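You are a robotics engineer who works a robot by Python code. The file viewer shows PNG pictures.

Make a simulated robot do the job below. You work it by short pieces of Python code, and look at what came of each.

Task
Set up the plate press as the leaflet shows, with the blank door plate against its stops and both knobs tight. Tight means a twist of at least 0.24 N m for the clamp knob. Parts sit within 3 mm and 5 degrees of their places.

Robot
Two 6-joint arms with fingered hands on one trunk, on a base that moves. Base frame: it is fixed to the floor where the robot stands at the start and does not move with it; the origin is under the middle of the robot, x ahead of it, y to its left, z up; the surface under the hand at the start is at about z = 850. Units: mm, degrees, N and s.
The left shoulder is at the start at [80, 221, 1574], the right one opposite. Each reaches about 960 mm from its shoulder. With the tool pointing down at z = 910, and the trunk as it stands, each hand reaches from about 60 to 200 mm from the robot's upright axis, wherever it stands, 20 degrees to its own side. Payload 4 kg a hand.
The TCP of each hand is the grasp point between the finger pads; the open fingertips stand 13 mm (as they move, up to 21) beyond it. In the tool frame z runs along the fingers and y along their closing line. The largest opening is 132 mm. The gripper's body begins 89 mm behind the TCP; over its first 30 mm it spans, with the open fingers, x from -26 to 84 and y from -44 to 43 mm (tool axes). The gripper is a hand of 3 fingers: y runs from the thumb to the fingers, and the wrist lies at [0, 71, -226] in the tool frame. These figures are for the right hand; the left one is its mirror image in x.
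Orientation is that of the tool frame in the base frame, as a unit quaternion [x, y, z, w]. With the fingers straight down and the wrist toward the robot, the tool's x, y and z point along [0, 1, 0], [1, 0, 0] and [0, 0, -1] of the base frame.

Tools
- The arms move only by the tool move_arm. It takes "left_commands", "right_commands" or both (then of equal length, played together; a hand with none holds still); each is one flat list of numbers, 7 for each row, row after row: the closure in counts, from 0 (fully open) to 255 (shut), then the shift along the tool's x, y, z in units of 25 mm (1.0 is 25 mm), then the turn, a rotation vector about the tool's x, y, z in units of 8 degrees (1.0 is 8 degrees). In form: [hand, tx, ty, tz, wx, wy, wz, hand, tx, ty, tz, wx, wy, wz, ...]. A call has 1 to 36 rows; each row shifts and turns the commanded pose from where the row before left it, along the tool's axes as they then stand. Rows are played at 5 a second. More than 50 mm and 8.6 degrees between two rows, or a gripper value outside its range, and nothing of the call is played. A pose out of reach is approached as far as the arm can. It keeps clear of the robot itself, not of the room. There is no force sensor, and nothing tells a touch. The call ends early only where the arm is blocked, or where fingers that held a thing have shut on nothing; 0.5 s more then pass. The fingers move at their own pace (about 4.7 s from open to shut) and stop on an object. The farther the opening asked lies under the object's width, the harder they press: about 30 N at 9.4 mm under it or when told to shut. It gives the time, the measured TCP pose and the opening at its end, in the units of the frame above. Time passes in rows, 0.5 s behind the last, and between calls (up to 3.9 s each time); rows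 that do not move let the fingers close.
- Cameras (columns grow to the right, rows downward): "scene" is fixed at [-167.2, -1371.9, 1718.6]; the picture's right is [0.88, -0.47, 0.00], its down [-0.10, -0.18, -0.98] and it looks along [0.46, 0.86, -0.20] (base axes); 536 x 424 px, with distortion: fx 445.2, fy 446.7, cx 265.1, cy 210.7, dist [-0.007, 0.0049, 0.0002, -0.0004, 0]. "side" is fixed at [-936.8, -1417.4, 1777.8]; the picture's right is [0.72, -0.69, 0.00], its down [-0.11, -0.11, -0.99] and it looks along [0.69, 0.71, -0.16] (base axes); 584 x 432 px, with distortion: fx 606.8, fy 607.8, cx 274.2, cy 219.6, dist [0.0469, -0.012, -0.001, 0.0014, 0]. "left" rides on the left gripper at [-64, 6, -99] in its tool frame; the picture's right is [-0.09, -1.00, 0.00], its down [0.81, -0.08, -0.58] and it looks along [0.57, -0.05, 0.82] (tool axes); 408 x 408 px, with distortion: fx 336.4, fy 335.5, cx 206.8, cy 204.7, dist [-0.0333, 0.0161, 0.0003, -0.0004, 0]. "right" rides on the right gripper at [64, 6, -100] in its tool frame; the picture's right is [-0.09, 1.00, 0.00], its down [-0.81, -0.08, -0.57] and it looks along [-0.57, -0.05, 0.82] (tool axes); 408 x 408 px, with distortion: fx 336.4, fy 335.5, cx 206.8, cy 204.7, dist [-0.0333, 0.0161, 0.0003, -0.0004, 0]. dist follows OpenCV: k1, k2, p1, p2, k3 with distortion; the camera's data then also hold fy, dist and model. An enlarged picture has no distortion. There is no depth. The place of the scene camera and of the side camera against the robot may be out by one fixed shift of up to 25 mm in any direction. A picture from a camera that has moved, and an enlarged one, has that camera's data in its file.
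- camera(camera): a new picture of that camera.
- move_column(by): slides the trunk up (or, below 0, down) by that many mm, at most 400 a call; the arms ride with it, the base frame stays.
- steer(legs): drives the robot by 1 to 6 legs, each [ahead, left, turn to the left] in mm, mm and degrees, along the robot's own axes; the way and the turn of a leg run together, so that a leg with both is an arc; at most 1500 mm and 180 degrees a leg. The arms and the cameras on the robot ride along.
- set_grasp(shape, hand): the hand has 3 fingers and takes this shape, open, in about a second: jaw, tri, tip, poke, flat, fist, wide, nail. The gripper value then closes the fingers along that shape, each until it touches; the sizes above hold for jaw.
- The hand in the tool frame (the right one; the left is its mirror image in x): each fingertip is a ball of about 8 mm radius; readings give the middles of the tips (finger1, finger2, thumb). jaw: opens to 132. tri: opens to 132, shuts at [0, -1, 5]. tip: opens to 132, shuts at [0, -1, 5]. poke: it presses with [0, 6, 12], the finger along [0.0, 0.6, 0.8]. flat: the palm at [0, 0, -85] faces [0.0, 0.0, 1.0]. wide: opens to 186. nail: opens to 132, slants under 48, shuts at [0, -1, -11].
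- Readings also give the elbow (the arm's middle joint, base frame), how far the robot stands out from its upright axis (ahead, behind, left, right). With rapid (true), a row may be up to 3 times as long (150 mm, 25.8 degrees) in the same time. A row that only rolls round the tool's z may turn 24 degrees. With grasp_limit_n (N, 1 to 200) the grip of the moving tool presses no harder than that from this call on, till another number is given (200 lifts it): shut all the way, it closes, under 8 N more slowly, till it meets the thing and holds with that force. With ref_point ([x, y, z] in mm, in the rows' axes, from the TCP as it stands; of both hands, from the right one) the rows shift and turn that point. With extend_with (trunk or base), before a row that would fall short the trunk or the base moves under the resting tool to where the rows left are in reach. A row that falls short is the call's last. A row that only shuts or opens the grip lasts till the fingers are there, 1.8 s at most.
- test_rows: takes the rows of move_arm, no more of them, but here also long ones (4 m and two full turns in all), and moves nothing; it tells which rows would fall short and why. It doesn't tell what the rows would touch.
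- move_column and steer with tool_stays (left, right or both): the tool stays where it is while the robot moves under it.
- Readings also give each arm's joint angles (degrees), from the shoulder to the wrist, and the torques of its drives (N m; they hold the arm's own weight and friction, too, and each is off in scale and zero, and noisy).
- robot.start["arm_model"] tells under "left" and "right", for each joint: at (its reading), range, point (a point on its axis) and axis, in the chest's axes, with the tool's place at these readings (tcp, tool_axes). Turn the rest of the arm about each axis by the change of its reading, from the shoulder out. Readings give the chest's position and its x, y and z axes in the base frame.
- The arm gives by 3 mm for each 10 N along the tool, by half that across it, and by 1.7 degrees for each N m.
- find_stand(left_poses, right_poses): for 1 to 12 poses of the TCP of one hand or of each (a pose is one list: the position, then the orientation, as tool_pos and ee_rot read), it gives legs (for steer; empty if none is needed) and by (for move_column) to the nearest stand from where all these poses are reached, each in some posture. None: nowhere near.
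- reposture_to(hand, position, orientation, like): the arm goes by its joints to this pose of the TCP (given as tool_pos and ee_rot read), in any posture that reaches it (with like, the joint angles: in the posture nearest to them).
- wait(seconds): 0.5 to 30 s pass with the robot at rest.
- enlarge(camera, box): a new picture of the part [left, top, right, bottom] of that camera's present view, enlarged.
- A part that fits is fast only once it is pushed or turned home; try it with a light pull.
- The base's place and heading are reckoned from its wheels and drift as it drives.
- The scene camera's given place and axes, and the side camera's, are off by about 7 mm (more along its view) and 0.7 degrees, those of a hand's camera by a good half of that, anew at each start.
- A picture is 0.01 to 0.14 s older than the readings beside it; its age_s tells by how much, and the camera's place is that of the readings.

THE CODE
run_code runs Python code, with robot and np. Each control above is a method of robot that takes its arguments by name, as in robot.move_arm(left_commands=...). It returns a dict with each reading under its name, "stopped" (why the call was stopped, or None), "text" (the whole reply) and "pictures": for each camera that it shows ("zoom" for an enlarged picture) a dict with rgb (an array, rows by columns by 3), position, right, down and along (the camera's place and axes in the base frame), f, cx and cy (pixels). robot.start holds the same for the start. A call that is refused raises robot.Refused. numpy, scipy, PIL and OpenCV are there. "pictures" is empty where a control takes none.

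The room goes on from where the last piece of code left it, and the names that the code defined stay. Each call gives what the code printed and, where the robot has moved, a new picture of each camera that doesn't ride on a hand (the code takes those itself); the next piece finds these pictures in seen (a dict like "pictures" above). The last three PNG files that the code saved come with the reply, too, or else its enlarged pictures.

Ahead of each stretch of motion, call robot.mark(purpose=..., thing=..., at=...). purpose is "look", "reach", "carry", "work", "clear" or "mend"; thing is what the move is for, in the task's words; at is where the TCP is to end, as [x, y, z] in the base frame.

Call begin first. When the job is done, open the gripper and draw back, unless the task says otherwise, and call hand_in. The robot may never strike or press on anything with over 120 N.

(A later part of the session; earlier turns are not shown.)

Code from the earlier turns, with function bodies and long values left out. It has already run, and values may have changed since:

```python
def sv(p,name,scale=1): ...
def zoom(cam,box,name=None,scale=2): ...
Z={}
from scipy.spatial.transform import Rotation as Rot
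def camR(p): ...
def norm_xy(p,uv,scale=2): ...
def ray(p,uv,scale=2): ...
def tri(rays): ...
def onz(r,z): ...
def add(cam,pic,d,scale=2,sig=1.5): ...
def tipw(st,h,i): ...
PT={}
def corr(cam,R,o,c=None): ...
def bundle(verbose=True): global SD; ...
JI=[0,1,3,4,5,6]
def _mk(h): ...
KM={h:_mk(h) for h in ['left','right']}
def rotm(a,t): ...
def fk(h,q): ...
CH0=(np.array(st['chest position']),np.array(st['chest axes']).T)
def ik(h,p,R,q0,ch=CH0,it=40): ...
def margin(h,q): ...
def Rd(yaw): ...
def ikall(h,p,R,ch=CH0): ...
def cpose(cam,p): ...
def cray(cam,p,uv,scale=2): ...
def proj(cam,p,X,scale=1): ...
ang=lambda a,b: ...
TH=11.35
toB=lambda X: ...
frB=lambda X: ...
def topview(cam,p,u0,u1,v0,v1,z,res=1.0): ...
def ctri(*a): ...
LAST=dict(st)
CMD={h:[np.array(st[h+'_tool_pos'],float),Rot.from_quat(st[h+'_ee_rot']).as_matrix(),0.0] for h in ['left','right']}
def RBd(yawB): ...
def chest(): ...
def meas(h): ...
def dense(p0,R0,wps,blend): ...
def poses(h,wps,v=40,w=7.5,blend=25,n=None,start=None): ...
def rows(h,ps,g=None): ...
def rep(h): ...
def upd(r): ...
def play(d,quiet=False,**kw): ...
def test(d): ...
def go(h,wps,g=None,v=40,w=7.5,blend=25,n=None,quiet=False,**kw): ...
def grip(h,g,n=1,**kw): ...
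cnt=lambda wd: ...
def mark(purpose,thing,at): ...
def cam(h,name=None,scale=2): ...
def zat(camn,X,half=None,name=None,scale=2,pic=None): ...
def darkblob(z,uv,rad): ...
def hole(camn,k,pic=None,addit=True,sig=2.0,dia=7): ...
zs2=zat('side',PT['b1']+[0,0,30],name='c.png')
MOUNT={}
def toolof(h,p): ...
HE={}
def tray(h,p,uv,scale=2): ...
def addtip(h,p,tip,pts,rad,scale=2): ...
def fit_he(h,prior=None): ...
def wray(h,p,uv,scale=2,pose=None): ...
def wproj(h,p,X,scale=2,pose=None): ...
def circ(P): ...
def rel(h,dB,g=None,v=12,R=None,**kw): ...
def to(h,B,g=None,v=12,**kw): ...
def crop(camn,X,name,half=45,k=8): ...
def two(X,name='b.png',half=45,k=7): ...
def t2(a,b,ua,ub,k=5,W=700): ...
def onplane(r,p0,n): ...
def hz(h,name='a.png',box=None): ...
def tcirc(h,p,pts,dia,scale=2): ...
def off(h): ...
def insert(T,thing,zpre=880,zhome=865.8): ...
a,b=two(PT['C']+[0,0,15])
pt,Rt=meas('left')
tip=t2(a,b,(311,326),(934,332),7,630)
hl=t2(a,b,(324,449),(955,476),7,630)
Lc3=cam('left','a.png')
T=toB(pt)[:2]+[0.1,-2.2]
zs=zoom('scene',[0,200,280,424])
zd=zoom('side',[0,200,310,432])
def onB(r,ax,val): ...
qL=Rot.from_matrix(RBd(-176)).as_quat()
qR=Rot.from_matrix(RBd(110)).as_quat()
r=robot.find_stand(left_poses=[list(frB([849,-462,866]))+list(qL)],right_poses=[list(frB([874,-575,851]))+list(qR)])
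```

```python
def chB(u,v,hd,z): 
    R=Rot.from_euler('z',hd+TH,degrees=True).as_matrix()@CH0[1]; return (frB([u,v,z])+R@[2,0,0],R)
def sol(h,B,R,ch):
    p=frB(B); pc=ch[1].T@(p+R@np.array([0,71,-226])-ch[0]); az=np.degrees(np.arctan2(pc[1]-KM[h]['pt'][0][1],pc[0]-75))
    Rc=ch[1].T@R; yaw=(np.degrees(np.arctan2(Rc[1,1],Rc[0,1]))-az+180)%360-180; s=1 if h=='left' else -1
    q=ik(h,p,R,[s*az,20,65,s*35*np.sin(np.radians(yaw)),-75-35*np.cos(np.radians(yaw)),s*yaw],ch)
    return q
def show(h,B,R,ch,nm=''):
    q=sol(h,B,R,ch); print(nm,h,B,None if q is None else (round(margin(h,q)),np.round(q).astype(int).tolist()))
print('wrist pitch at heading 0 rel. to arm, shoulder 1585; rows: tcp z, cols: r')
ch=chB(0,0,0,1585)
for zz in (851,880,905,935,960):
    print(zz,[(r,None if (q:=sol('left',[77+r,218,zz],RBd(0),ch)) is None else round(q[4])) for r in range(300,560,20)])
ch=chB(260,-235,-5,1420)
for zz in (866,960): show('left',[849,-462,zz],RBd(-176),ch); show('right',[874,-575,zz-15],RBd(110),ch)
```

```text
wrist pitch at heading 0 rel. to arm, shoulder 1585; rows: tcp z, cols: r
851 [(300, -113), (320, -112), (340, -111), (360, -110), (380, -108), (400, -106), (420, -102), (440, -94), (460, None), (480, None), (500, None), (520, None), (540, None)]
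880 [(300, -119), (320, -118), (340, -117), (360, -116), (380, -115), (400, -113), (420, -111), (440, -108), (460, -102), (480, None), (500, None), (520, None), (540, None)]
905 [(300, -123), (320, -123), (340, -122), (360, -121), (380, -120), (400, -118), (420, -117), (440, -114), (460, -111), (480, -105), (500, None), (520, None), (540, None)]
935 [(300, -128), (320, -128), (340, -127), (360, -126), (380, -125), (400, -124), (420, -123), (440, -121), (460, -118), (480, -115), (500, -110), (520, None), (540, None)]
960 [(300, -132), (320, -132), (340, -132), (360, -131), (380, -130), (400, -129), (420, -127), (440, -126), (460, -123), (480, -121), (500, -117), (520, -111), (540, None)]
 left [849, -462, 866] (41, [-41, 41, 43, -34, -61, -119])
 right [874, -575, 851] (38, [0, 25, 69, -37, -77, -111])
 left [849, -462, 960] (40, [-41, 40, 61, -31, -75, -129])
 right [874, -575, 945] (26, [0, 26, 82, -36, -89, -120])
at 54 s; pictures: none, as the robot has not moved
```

```python
mark('clear','blue stop',frB([*T,905]))
grip('left',cnt(20),1,quiet=True)
rel('left',[0,0,38],v=20,quiet=True)
mark('reach','blank door plate',frB([849,-462,866]))
upd(robot.set_grasp(shape='jaw',hand='left')); CMD['left'][2]=0
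upd(robot.set_grasp(shape='nail',hand='right')); CMD['right'][2]=0
DR=np.array([277.,-206,0])
wl=[(frB([520,200,945]),RBd(-152)),(frB(np.array([800,-445,935])-DR),RBd(-176))]
wr=[(frB([470,-330,960]),RBd(45)),(frB(np.array([640,-690,950])-DR),RBd(110))]
n=max(len(poses('left',wl)),len(poses('right',wr))); print(n)
d={'left':(poses('left',wl,n=n,blend=60),cnt(72)),'right':(poses('right',wr,n=n,blend=60),cnt(30))}
r=test(d)
a,b=two(PT['C']+[0,0,5],half=30,k=10)
```

```text
18
left hand would fall short: row 15, 16 (row 15: the arm would meet the other arm; short by 23.0 mm and 1.0 degrees; the last pose is in reach with the trunk moved by -450.0 mm; with extend_with the robot looks for a place from which the rows are in reach)
right hand would fall short: row 1, 2, 3, 4, 5, 6, 7, 8, 9, 10, 11, 12, 13, 14, 15, 16, 17 (row 1: joint 5 at its end (1 is at the shoulder); short by 11.0 mm and 3.0 degrees; another posture of the arm reaches the last pose; with extend_with the robot looks for a place from which the rows are in reach)
left fingertips at the last pose, as now bent (base frame): [[485.0, -141.0, 929.0], [490.0, -164.0, 929.0], [631.0, -113.0, 930.0]]
right fingertips at the last pose, as now bent (base frame): [[401.0, -347.0, 946.0], [422.0, -335.0, 946.0], [489.0, -468.0, 947.0]]
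at 58 s; pictures: scene, side, b.png
```

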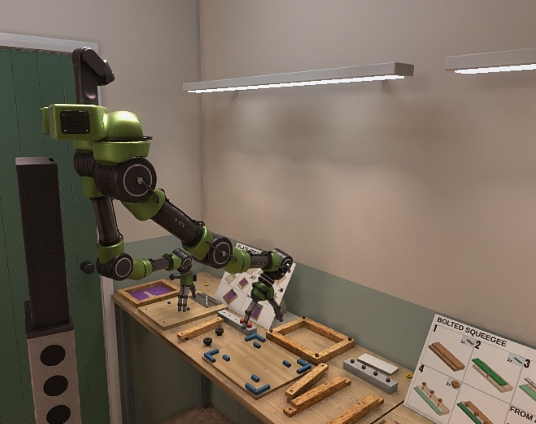

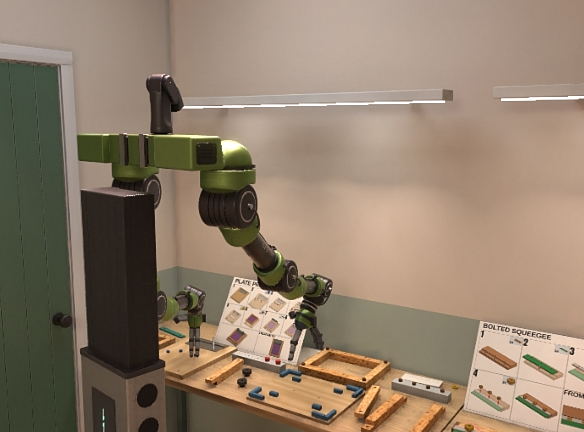

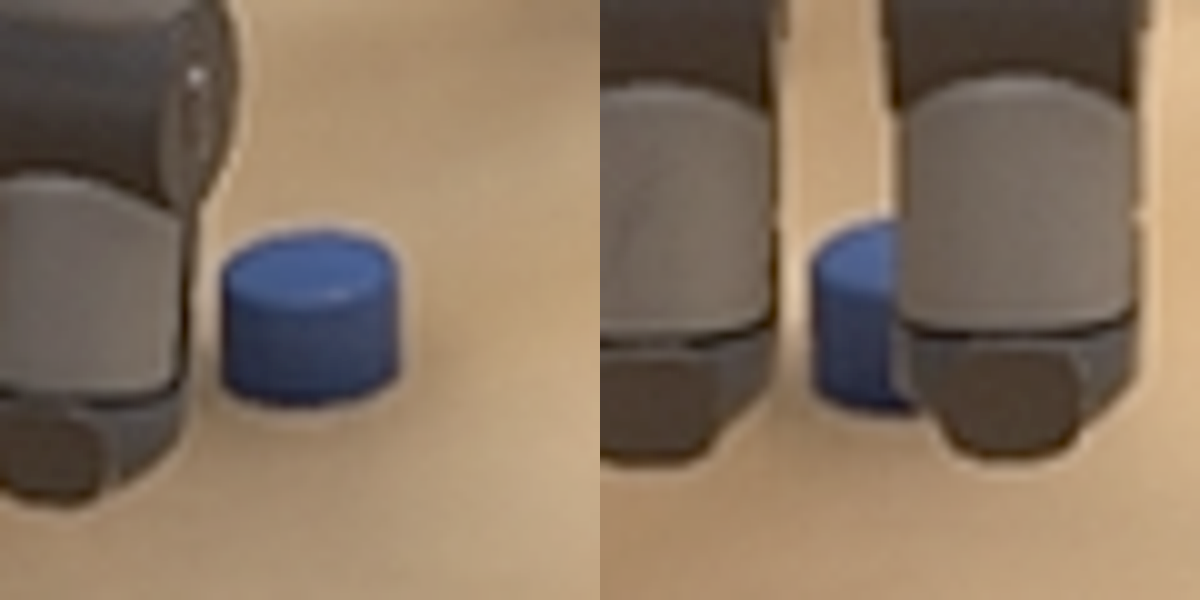

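```python
def tiltB(R,axisB,deg): return Rot.from_rotvec(np.radians(deg)*frB(axisB)).as_matrix()@R
def chk(h,ps,ch=None):
    ch=ch or chest(); q=np.array(LAST[h+'_joint angles'])[JI]; out=[]
    for p,R in ps:
        q1=ik(h,p,R,q,ch)
        if q1 is None: out.append(None); continue
        q=q1; out.append(round(margin(h,q)))
    print(h,out,np.round(q))
wl=[(frB([520,200,945]),RBd(-152)),(frB(np.array([800,-420,935])-DR),RBd(-176))]
wr=[(frB([520,-290,965]),tiltB(RBd(30),[0,1,0],-22)),(frB(np.array([660,-700,945])-DR),RBd(110))]
n=max(len(poses('left',wl)),len(poses('right',wr))); print(n)
d={'left':(poses('left',wl,n=n,blend=60),cnt(72)),'right':(poses('right',wr,n=n,blend=60),cnt(30))}
for h in d: chk(h,d[h][0])
r=test(d)
```

```text
19
left [22, 24, 26, 29, 32, 36, 38, 40, 43, 46, 48, 49, 49, 49, 49, 50, 52, 53, 52] [ -40.   27.   54.  -37.  -61. -111.]
right [-2, -4, -4, -3, 0, 4, 10, 12, 14, 17, 21, 25, 29, 34, 38, 43, 48, 42, 38] [  20.   -1.   92.  -27.  -62. -134.]
left hand would fall short: row 17 (row 17: the arm would meet the other arm; short by 23.0 mm and 1.0 degrees; another posture of the arm reaches the last pose; with extend_with the robot looks for a place from which the rows are in reach)
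right hand would fall short: row 1, 2, 3, 4, 5, 6, 7, 8, 9, 10, 11, 12, 13, 14, 15, 16, 17, 18 (row 1: joint 5 at its end (1 is at the shoulder); short by 11.0 mm and 3.0 degrees; another posture of the arm reaches the last pose; with extend_with the robot looks for a place from which the rows are in reach)
left fingertips at the last pose, as now bent (base frame): [[480.0, -116.0, 929.0], [485.0, -140.0, 929.0], [626.0, -89.0, 931.0]]
right fingertips at the last pose, as now bent (base frame): [[422.0, -353.0, 941.0], [443.0, -341.0, 941.0], [510.0, -474.0, 942.0]]
at 58 s; pictures: scene, side
```

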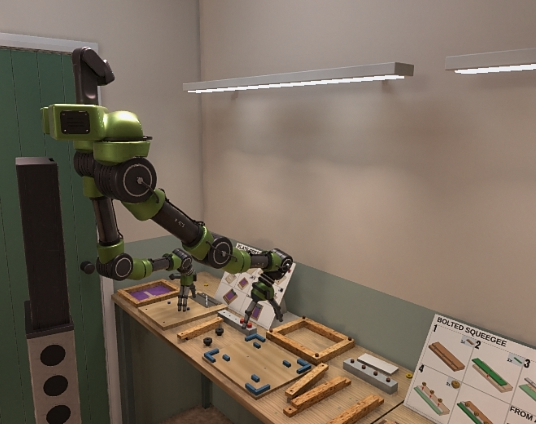

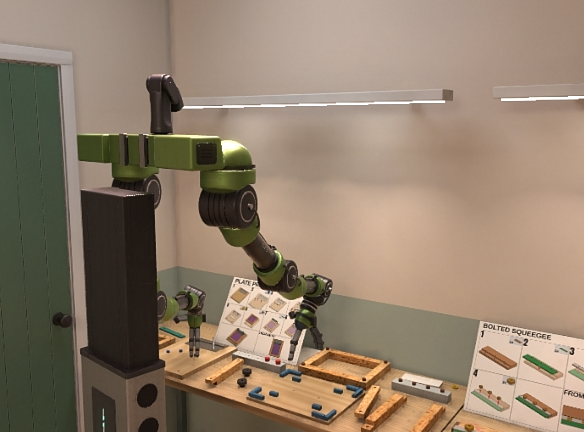

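```python
def jwps(h,p1,R1,k=8,q1=None):
    ch=chest(); q0=np.array(LAST[h+'_joint angles'])[JI]; q0=ik(h,CMD[h][0],CMD[h][1],q0,ch)
    if q1 is None: q1=sol(h,toB(p1),R1,ch)
    out=[]
    for s in np.linspace(0,1,k+1)[1:]:
        x,R,_,_=fk(h,q0+(q1-q0)*s); out.append((ch[0]+ch[1]@x,Rot.from_matrix(ch[1]@R).as_matrix()))
    out[-1]=(p1,R1); return out
wr=jwps('right',frB(np.array([680,-700,950])-DR),RBd(110))
print([toB(w[0]) for w in wr])
n=max(len(poses('left',wl)),len(poses('right',wr))); print(n)
d={'left':(poses('left',wl,n=n,blend=60),cnt(72)),'right':(poses('right',wr,n=n,blend=60),cnt(30))}
for h in d: chk(h,d[h][0])
r=test(d)
```

```text
[array([ 596.8, -177. ,  965.5]), array([ 607.9, -213.7,  953.5]), array([ 603.9, -252.7,  946.6]), array([ 585.1, -294.1,  941.8]), array([ 553.2, -338.5,  937.6]), array([ 510.5, -386.9,  935.1]), array([ 459.7, -439.2,  937.7]), array([ 403., -494.,  950.])]
20
left [22, 24, 26, 28, 31, 35, 37, 39, 42, 44, 47, 49, 49, 49, 49, 49, 50, 52, 53, 52] [ -40.   27.   54.  -37.  -61. -111.]
right [2, 4, 7, 10, 13, 16, 19, 22, 25, 28, 30, 33, 36, 39, 41, 44, 46, 48, 42, 39] [  18.    2.   90.  -28.  -63. -133.]
every row is in reach
left fingertips at the last pose, as now bent (base frame): [[480.0, -116.0, 929.0], [485.0, -140.0, 929.0], [626.0, -89.0, 930.0]]
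right fingertips at the last pose, as now bent (base frame): [[442.0, -349.0, 946.0], [463.0, -337.0, 946.0], [530.0, -470.0, 947.0]]
at 58 s; pictures: scene, side
```

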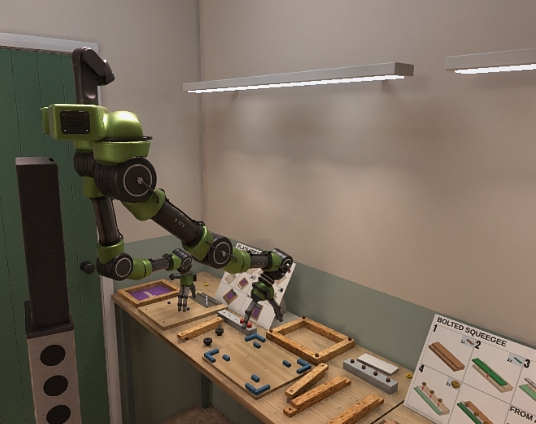

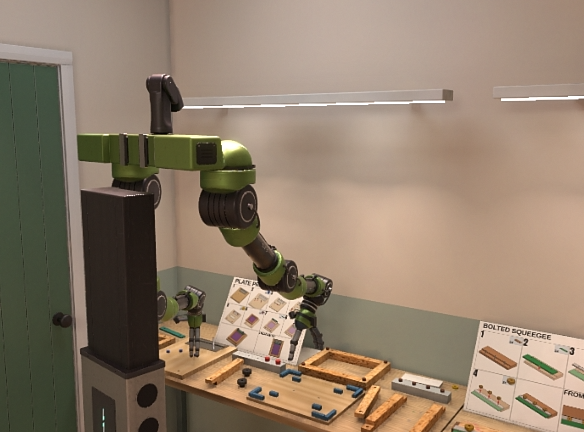

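```python
play(d)
r=upd(robot.move_column(by=-170,tool_stays='both')); print(r['text'])
def sync():
    for h in ['left','right']: CMD[h][0],CMD[h][1]=meas(h)
rep('left');rep('right'); sync()
zoom('side',[215,275,313,347],'a.png'); zoom('scene',[215,240,305,311],'b.png')
Rr1=cam('right','c.png')
```

```text
left t 63.8 B [ 521.1 -215.4  933.5] err [-1.9 -1.4 -1.5] rot [0.1, 0.24, -0.24] w 71.9 stop None
    tips [[-11.5, 43.3, 4.9], [12.3, 43.6, 5.1], [-0.3, -45.7, 4.3]] q [-40.8, 26.5, 0.0, 53.9, -37.4, -61.2, -111.1] tq [-1.85, 17.94, -0.33, 8.32, -0.4, 0.14, 0.08] ch [3.3, -3.6, 1574.7]
right t 63.8 B [ 401.4 -495.2  952.4] err [-1.6 -1.2  2.4] rot [0.11, 0.01, -0.03] w 30.5 stop None
    tips [[11.9, 23.5, -11.4], [-11.9, 22.9, -10.5], [-1.1, -23.4, -11.7]] q [18.4, 1.7, 0.0, 91.2, -27.7, -63.1, -133.6] tq [-1.23, 9.09, 0.36, 8.42, -0.25, 0.66, 0.26] ch [3.3, -3.6, 1574.7]
time: 66.8
left_tool_pos: [552.8, -108.6, 934.0]
left_ee_rot: [0.794, -0.608, -0.002, 0.001]
left_gripper_width: 71.9
left_shape: jaw
left_fingertips: [[-11.5, 43.3, 4.9], [12.3, 43.6, 5.1], [-0.3, -45.7, 4.3]]
left_joint angles: [-40.8, 25.6, 0.0, 83.8, -32.4, -85.2, -128.3]
left_joint torques: [-1.31, 17.84, -1.15, 8.45, -0.25, 0.21, 0.04]
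left_elbow: [228.3, 94.6, 1083.8]
right_tool_pos: [491.0, -406.7, 952.9]
right_ee_rot: [-0.27, 0.963, 0.001, -0.001]
right_gripper_width: 30.5
right_shape: nail
right_fingertips: [[11.9, 23.5, -11.4], [-11.9, 22.9, -10.5], [-1.1, -23.4, -11.7]]
right_joint angles: [18.4, 6.3, 0.0, 114.6, -24.5, -88.4, -146.3]
right_joint torques: [-1.54, 11.14, 0.31, 7.49, -0.31, 0.54, 0.3]
right_elbow: [155.5, -244.8, 1034.0]
trunk travel left (down, up): [-656.0, 184.0]
robot x, y, heading: [2.5, 1.6, 0.0]
stands out: [628.0, 290.0, 320.0, 479.0]
chest position: [2.7, -1.5, 1404.9]
chest axes: [[1.0, 0.0, -0.0024], [0.0, 1.0, 0.0012], [0.0024, -0.0012, 1.0]]
left t 66.8 B [ 520.6 -215.3  934. ] err [-2.4 -1.3 -1. ] rot [0.1, 0.24, -0.24] w 71.9 stop None
    tips [[-11.5, 43.3, 4.9], [12.3, 43.6, 5.1], [-0.3, -45.7, 4.3]] q [-40.8, 25.6, 0.0, 83.8, -32.4, -85.2, -128.3] tq [-1.31, 17.84, -1.15, 8.45, -0.25, 0.21, 0.04] ch [2.7, -1.5, 1404.9]
right t 66.8 B [ 401.4 -495.4  952.9] err [-1.6 -1.4  2.9] rot [0.11, 0.12, -0.03] w 30.5 stop None
    tips [[11.9, 23.5, -11.4], [-11.9, 22.9, -10.5], [-1.1, -23.4, -11.7]] q [18.4, 6.3, 0.0, 114.6, -24.5, -88.4, -146.3] tq [-1.54, 11.14, 0.31, 7.49, -0.31, 0.54, 0.3] ch [2.7, -1.5, 1404.9]
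at 67 s; pictures: scene, side, a.png, b.png, c.png
```

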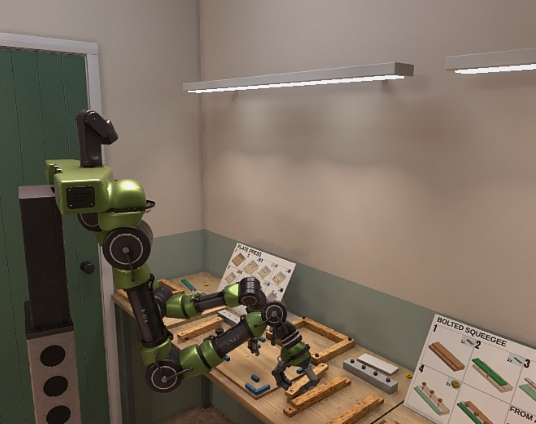

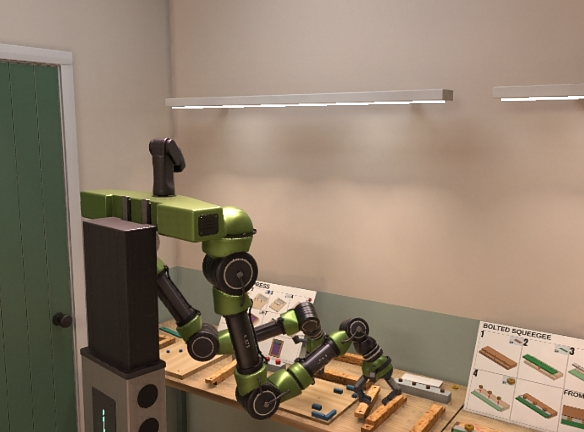

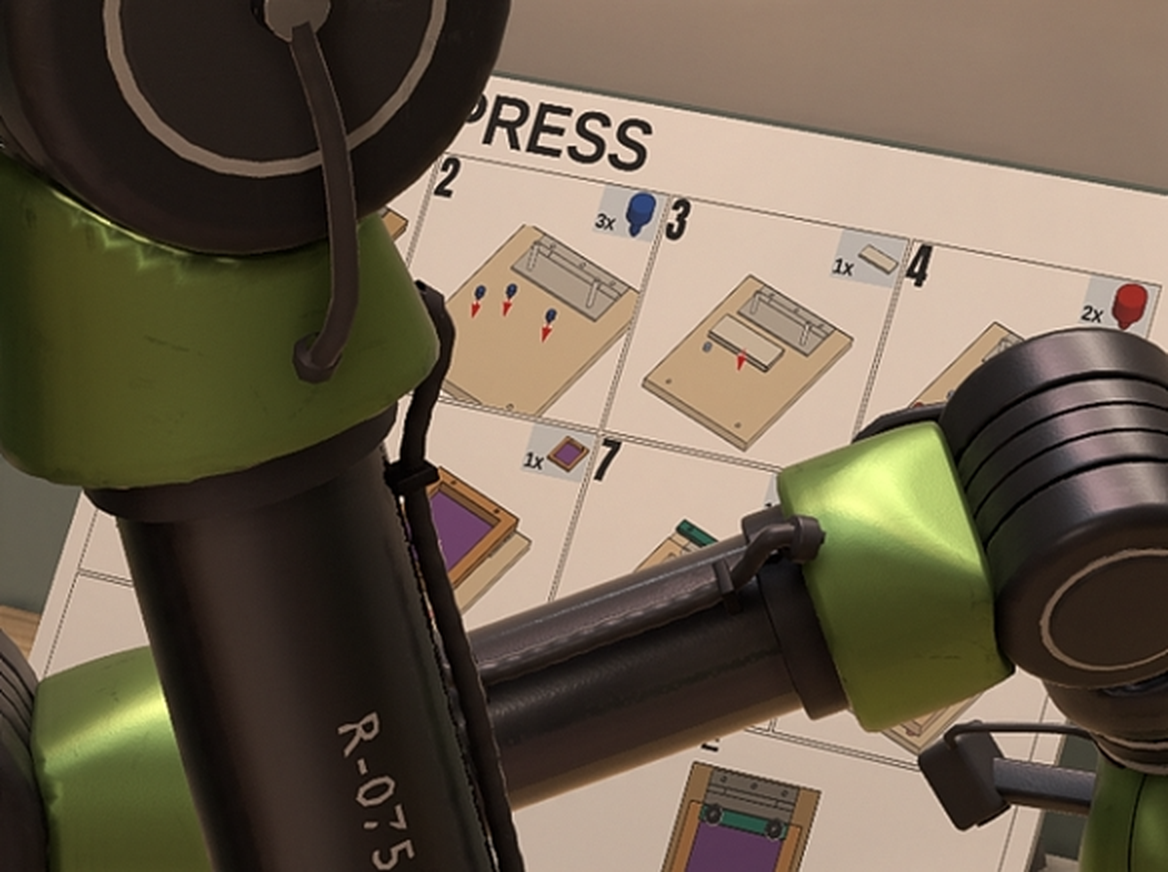

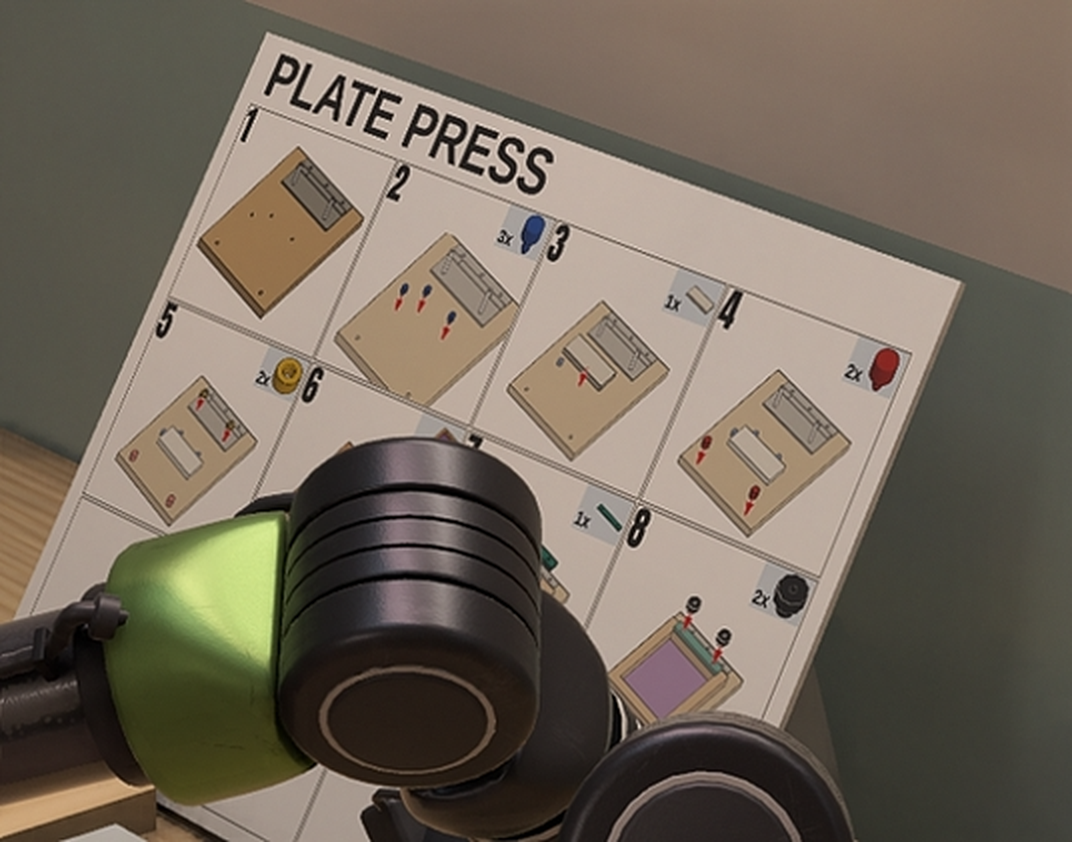

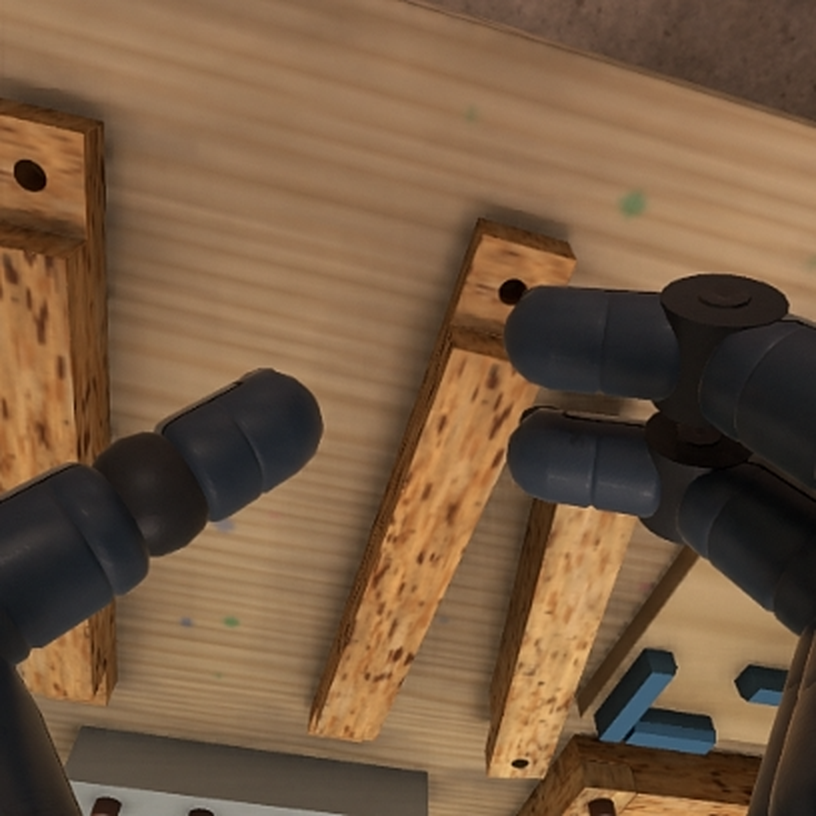

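```python
add('right',Rr1,{'W5':(512,292),'W4':(520,763)},sig=2)
bundle(['W5','W4','Y2','P1','P3','A'])
Rc,oc=corr('right',MOUNT['right'][1],MOUNT['right'][0]); HE['right']=[Rc,oc]
zr=hz('right','a.png')
dr=frB(DR); print(dr)
mark('reach','blank door plate',frB([849,-462,866]))
r=upd(robot.steer(legs=[[float(dr[0]),float(dr[1]),0]])); print(r['stopped'],r['robot x, y, heading']); sync(); rep('left'); rep('right')
Lp=cam('left','b.png'); Rr2=cam('right','c.png')
```

```text
rms 0.3307027563288474 shift [14.7 -3.5  5.9]
scene [17.26, -8.42, 1.43, -0.05, 0.74, -0.4] [3.8, 4.2, 3.65, 0.12, 0.11, 0.12]
side [13.76, -6.94, 8.5, -0.02, 0.32, 0.11] [5.86, 4.98, 3.82, 0.12, 0.14, 0.08]
left [-1.98, 2.99, -2.56, -0.3, 0.12, 0.23] [0.89, 0.96, 0.79, 0.18, 0.17, 0.15]
right [0.29, 2.33, 0.53, -0.1, -0.07, 0.14] [1.1, 1.42, 1.3, 0.23, 0.22, 0.18]
W5 [ 501.1 -367.5  865.6] [0.8 0.7 1.2]
W4 [ 717.7 -236.5  880.7] [0.7 0.7 1. ]
Y2 [ 971.5 -396.7  858.3] [2.8 2.1 1.5]
P1 [ 879.8 -229.9  862.2] [2.4 2.4 1.6]
P3 [ 969.5 -349.5  862.2] [2.8 2.2 1.6]
A [408.6 561.4 868.3] [0.4 0.5 0.8]
[ 312.1 -147.5    0. ]
None [317.8, -149.5, 0.2]
left t 70.0 B [ 800.8 -419.4  934.8] err [0. 0. 0.] rot [0.0, -0.0, 0.0] w 71.9 stop None
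    tips [[-11.5, 43.3, 4.9], [12.3, 43.6, 5.1], [-0.3, -45.7, 4.3]] q [-40.8, 25.6, 0.0, 83.8, -32.4, -85.2, -128.2] tq [-1.42, 18.28, -1.27, 8.01, -0.44, 0.45, 0.11] ch [316.5, -149.7, 1404.3]
right t 70.0 B [ 683.3 -697.7  951.8] err [0. 0. 0.] rot [0.0, -0.0, 0.0] w 30.5 stop None
    tips [[11.9, 23.5, -11.4], [-11.9, 22.9, -10.5], [-1.1, -23.4, -11.7]] q [18.3, 6.3, 0.0, 114.5, -24.5, -88.4, -146.2] tq [-1.42, 11.35, 0.31, 7.02, -0.29, 0.71, 0.33] ch [316.5, -149.7, 1404.3]
at 70 s; pictures: scene, side, a.png, b.png, c.png
```

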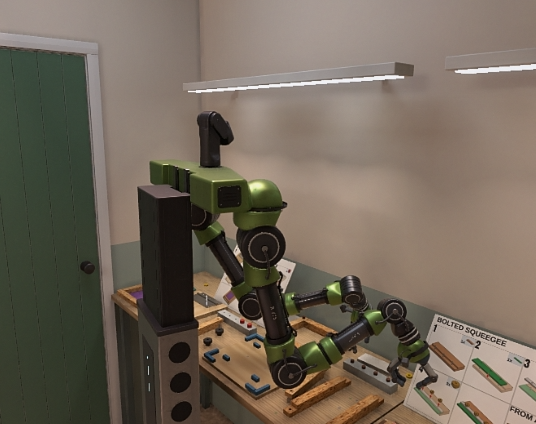

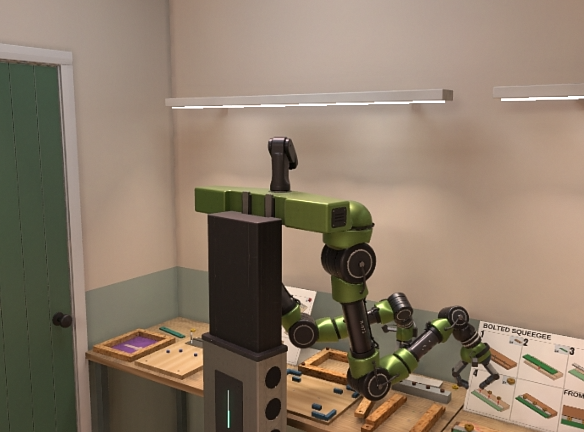

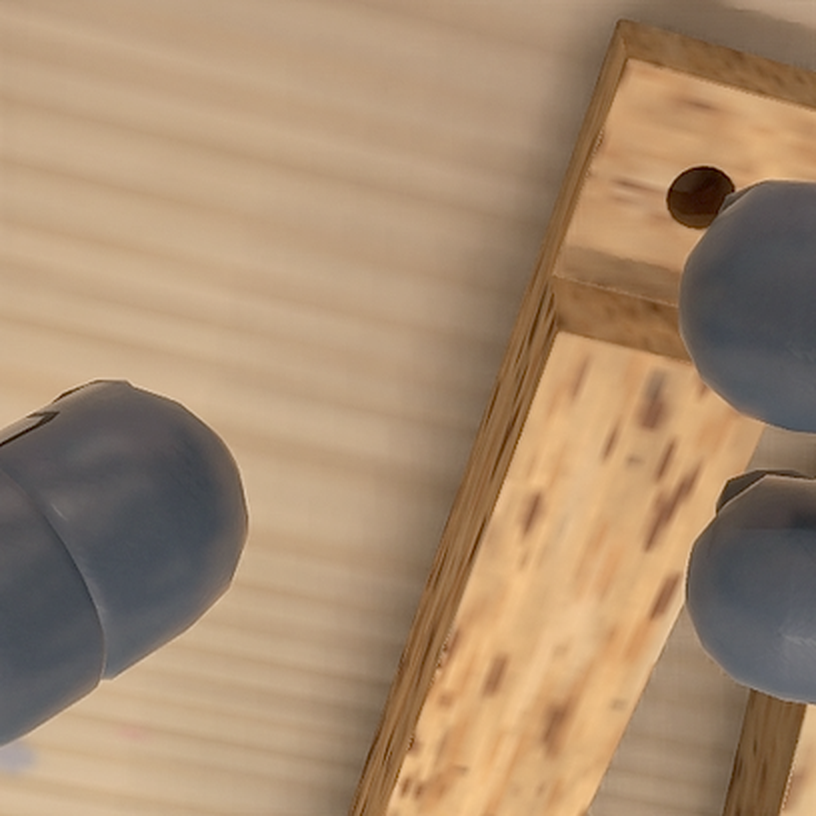

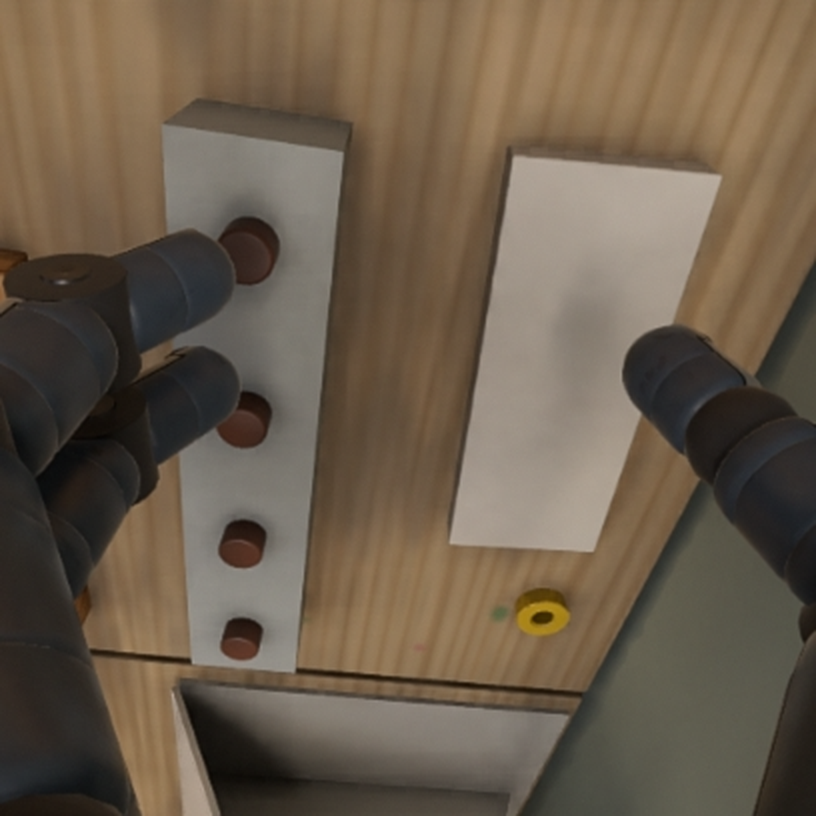

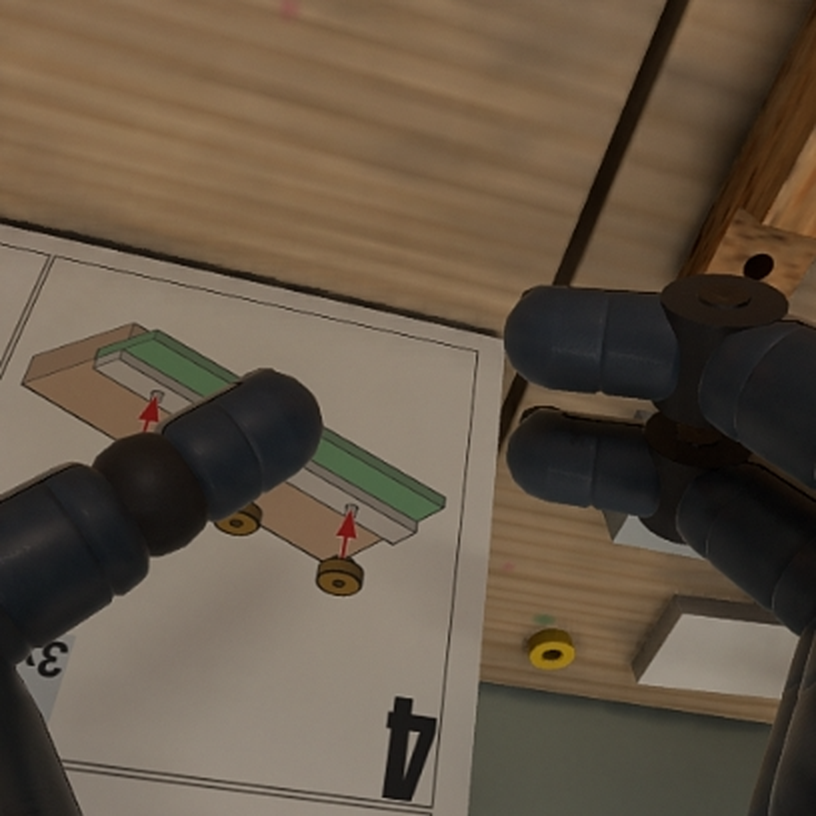

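```python
addtip('right',zr,[12,23.3,-11],[(680,310),(690,255),(715,220),(692,365),(735,412),(800,432),(790,181)],0)
addtip('right',zr,[-12,23.3,-11],[(686,590),(695,545),(697,640),(740,685),(800,702)],0)
addtip('right',zr,[-0.3,-24,-12.3],[(248,520),(238,465),(205,418),(235,575),(195,622)],1)
fit_he('right')
Pc=[toB(onz(wray('left',Lp,uv),862.3)) for uv in [(513,153),(721,175),(593,551),(450,544)]]; Pc=np.array(Pc); print(Pc,Pc.mean(0))
print([round(np.linalg.norm(Pc[i]-Pc[i-1]),1) for i in range(4)],[toB(PT[k]) for k in ['P1','P2','P3','P4','Y2']])
dd=(Pc[0]+Pc[1]-Pc[2]-Pc[3]); print('yaw',np.degrees(np.arctan2(dd[1],dd[0]))-90)
x,e=tri([wray('left',Lp,(542,617)),wray('right',Rr2,(553,654))]); print('Y2',toB(x),e)
x,e=tri([wray('left',Lp,(593,551)),wray('right',Rr2,(639,683))]); print('P3',toB(x),e)
x,e=tri([wray('left',Lp,(450,544)),wray('right',Rr2,(682,611))]); print('P4',toB(x),e)
print('edge',[toB(onz(wray('left',Lp,uv),851.3)) for uv in [(815,262),(587,692)]])
zs=zat('scene',frB([920,810,1100]),name='a.png',scale=1); zd=zat('side',frB([920,810,1100]),name='b.png',scale=1)
```

```text
[64.33, 6.06, -101.54, 8.07, 8.9] [ 64.1   5.6 -99.5] [-0.   0.  -0.4  0.6  0.8  0.7 -0.8 -0.2 -0.  -0.  -0.3 -0.2 -0.3  0.5  1.5 -0.6 -0.9  0.2  0.4 -1.7  0.1  0.4]
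[[ 819.  -397.5  862.3]
 [ 873.4 -393.8  862.3]
 [ 884.7 -533.9  862.3]
 [ 830.5 -538.6  862.3]] [ 851.9 -465.9  862.3]
[np.float64(141.6), np.float64(54.5), np.float64(140.6), np.float64(54.3)] [array([ 817.3, -398.5,  862.2]), array([ 871.5, -395.1,  862.2]), array([ 881.7, -533.4,  862.2]), array([ 826.1, -537.9,  862.2]), array([ 874.4, -580.2,  858.3])]
yaw 4.641280453099256
Y2 [ 877.  -577.3  860.1] [0.5, 0.5]
P3 [ 882.6 -530.7  865.1] [0.5, 0.5]
P4 [ 829.1 -535.8  864. ] [1.2, 1.2]
edge [array([ 917.4, -415.4,  851.3]), array([ 919.9, -641.9,  851.3])]
at 70 s; pictures: a.png, b.png
```

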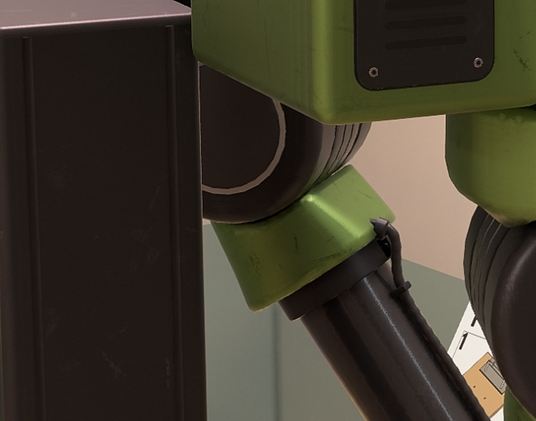

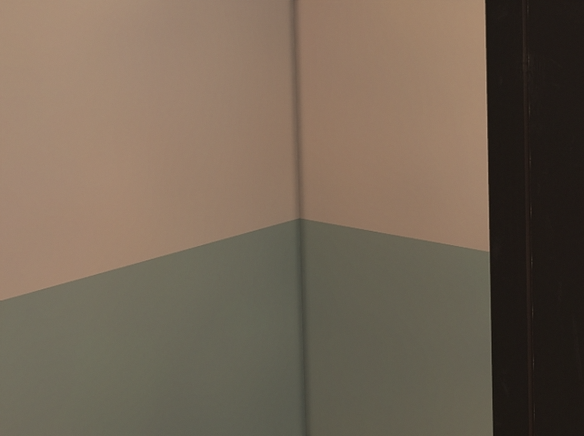

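```python
r1=cray('scene',zs,(277,360),1); r2=cray('side',zd,(300,218),1)
A_=np.c_[r1[1][:2],-r2[1][:2]]; s=np.linalg.solve(A_,r2[0][:2]-r1[0][:2]); print('corner',toB(r2[0]+r2[1]*s[1]))
pt,Rt=frB([639.8,202.6,912.3]),RBd(-90)
for nm,uv,xx in [('pip',(442,309),-11),('pip edge',(421,305),-11),('base',(500,205),0),('dip',(502,393),0),('ball',(527,455),0)]:
    x=onplane(cray('side',zs2,uv),pt+Rt[:,0]*xx,Rt[:,0]); print(nm,Rt.T@(x-pt))
zs=zat('scene',meas('left')[0]+[0,0,30],name='a.png'); zd=zat('side',meas('left')[0]+[0,0,30],name='b.png')
```

```text
corner [ 923.2  803.3 1100.3]
pip [-11.  -50.4 -45.4]
pip edge [-11.  -59.4 -45. ]
base [  0.  -33.9 -81.7]
dip [  0.  -34.  -16.1]
ball [ -0.  -23.7   3.5]
at 70 s; pictures: a.png, b.png
```

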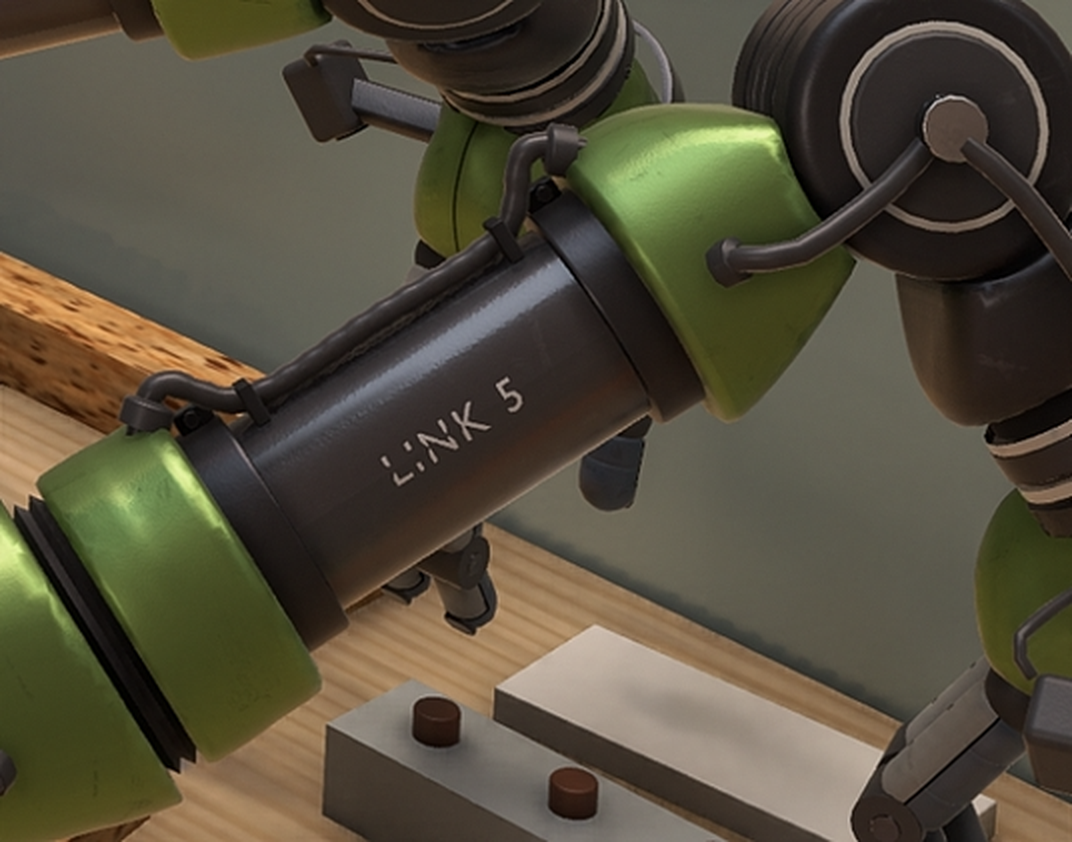

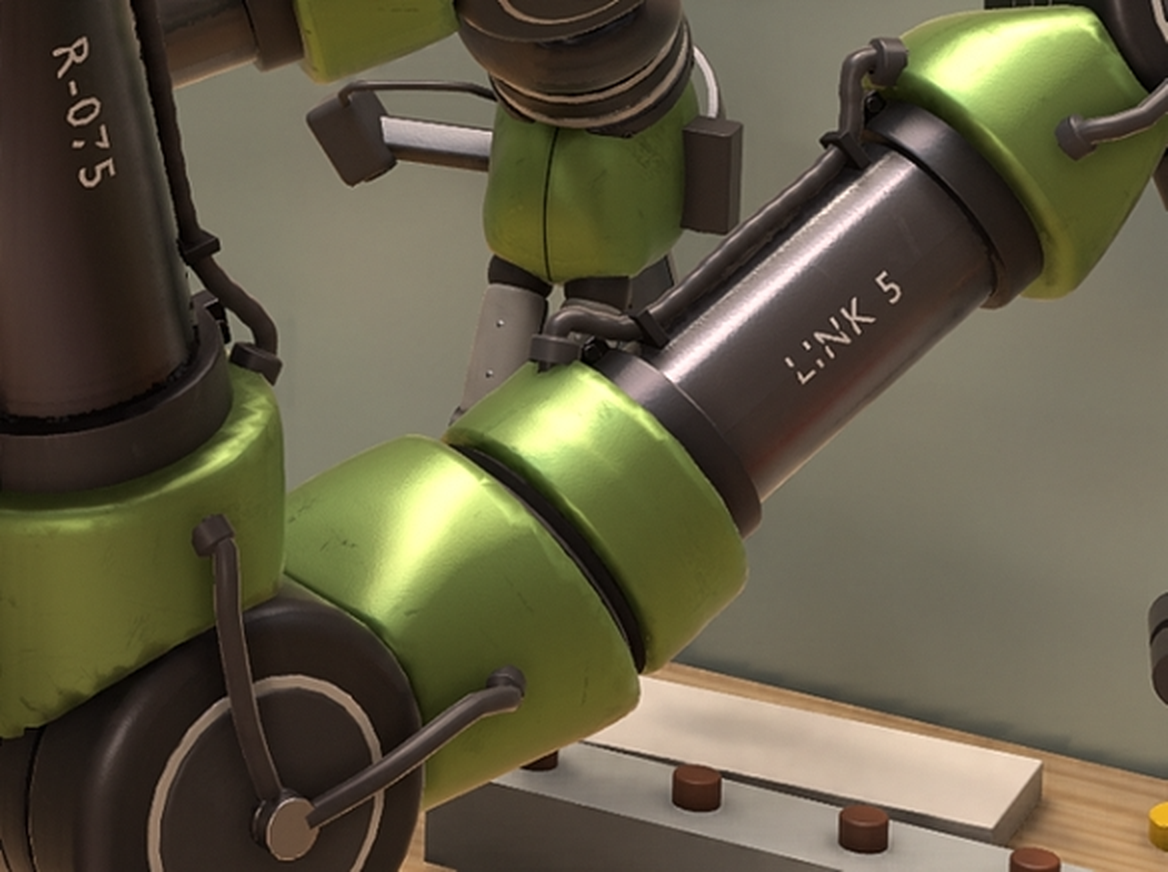

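```python
RP=RBd(-175.5)
go('left',[(frB([849,-465,892]),RP)],cnt(65),v=25)
Lp2=cam('left','a.png')
print([wproj('left',Lp2,frB(p)) for p in Pc])
```

```text
left t 71.5 B [ 849.2 -467.1  890.8] err [ 0.2 -2.1 -1.2] rot [0.17, 0.15, 0.16] w 64.4 stop None
    tips [[-11.9, 39.8, 4.5], [12.5, 40.0, 5.9], [-0.3, -41.9, 3.7]] q [-40.0, 36.5, 0.0, 58.4, -33.9, -72.9, -120.5] tq [-1.75, 19.82, -1.15, 8.53, -0.5, 0.34, 0.14] ch [317.7, -149.7, 1404.5]
[array([ 320.9, -141.2]), array([667.8, -94. ]), array([512.6, 534.8]), array([314.9, 523.2])]
at 72 s; pictures: scene, side, a.png
```

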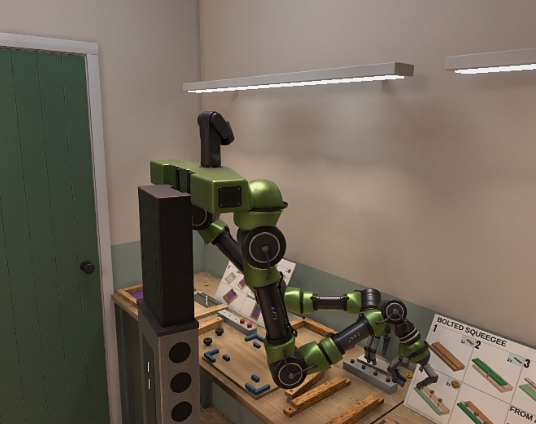

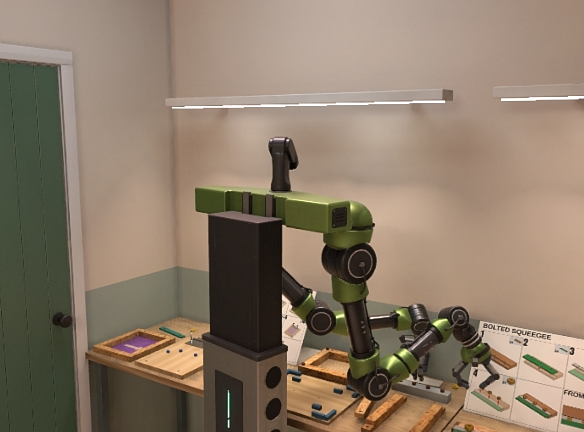

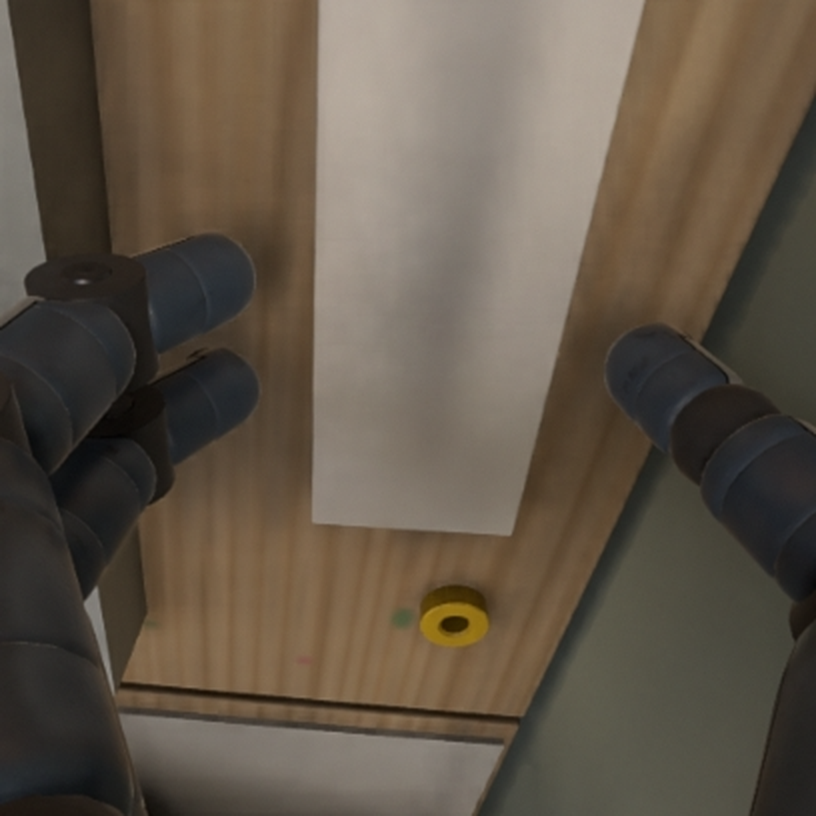

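```python
Y2o=toB(onz(wray('left',Lp2,(454,624)),858.3)); print('Y2',Y2o)
to('left',[850.8,-466,864],v=12)
grip('left',255,1,grasp_limit_n=10)
cam('left','b.png')
mark('carry','blank door plate',frB([511,392,883]))
rel('left',[-3,0,20],v=8)
Lp3=cam('left','a.png')
```

```text
Y2 [ 878.1 -580.2  858.3]
left t 72.7 B [ 850.7 -464.5  864.2] err [ 0.1 -0.6 -1. ] rot [0.09, 0.08, 0.16] w 64.9 stop None
    tips [[-11.9, 39.8, 4.5], [12.5, 40.0, 5.9], [-0.3, -41.9, 3.7]] q [-39.8, 37.1, 0.0, 53.1, -34.6, -68.8, -117.9] tq [-1.14, 18.94, -1.37, 7.44, -0.19, 0.35, 0.18] ch [317.2, -149.4, 1404.6]
left t 74.0 B [ 850.7 -464.6  863.9] err [ 0.1 -0.7 -1.3] rot [0.01, 0.16, 0.16] w 51.3 stop None
    tips [[-11.9, 34.1, 4.7], [11.5, 33.5, 4.3], [0.5, -33.2, 4.5]] q [-39.7, 37.1, 0.0, 53.0, -34.5, -68.7, -117.9] tq [-0.9, 18.32, -1.12, 7.15, -0.53, 0.04, -0.07] ch [316.8, -148.8, 1404.6]
left t 75.3 B [ 847.1 -463.9  883.7] err [-0.5  0.1 -1.5] rot [0.0, -0.0, 0.25] w 50.8 stop None
    tips [[-11.9, 34.1, 4.7], [11.5, 33.5, 4.3], [0.5, -33.2, 4.5]] q [-40.0, 36.1, 0.0, 58.1, -34.0, -72.2, -120.0] tq [-2.58, 20.62, -1.16, 8.74, -0.39, 0.26, 0.04] ch [317.5, -148.4, 1405.1]
at 75 s; pictures: scene, side, b.png, a.png
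```

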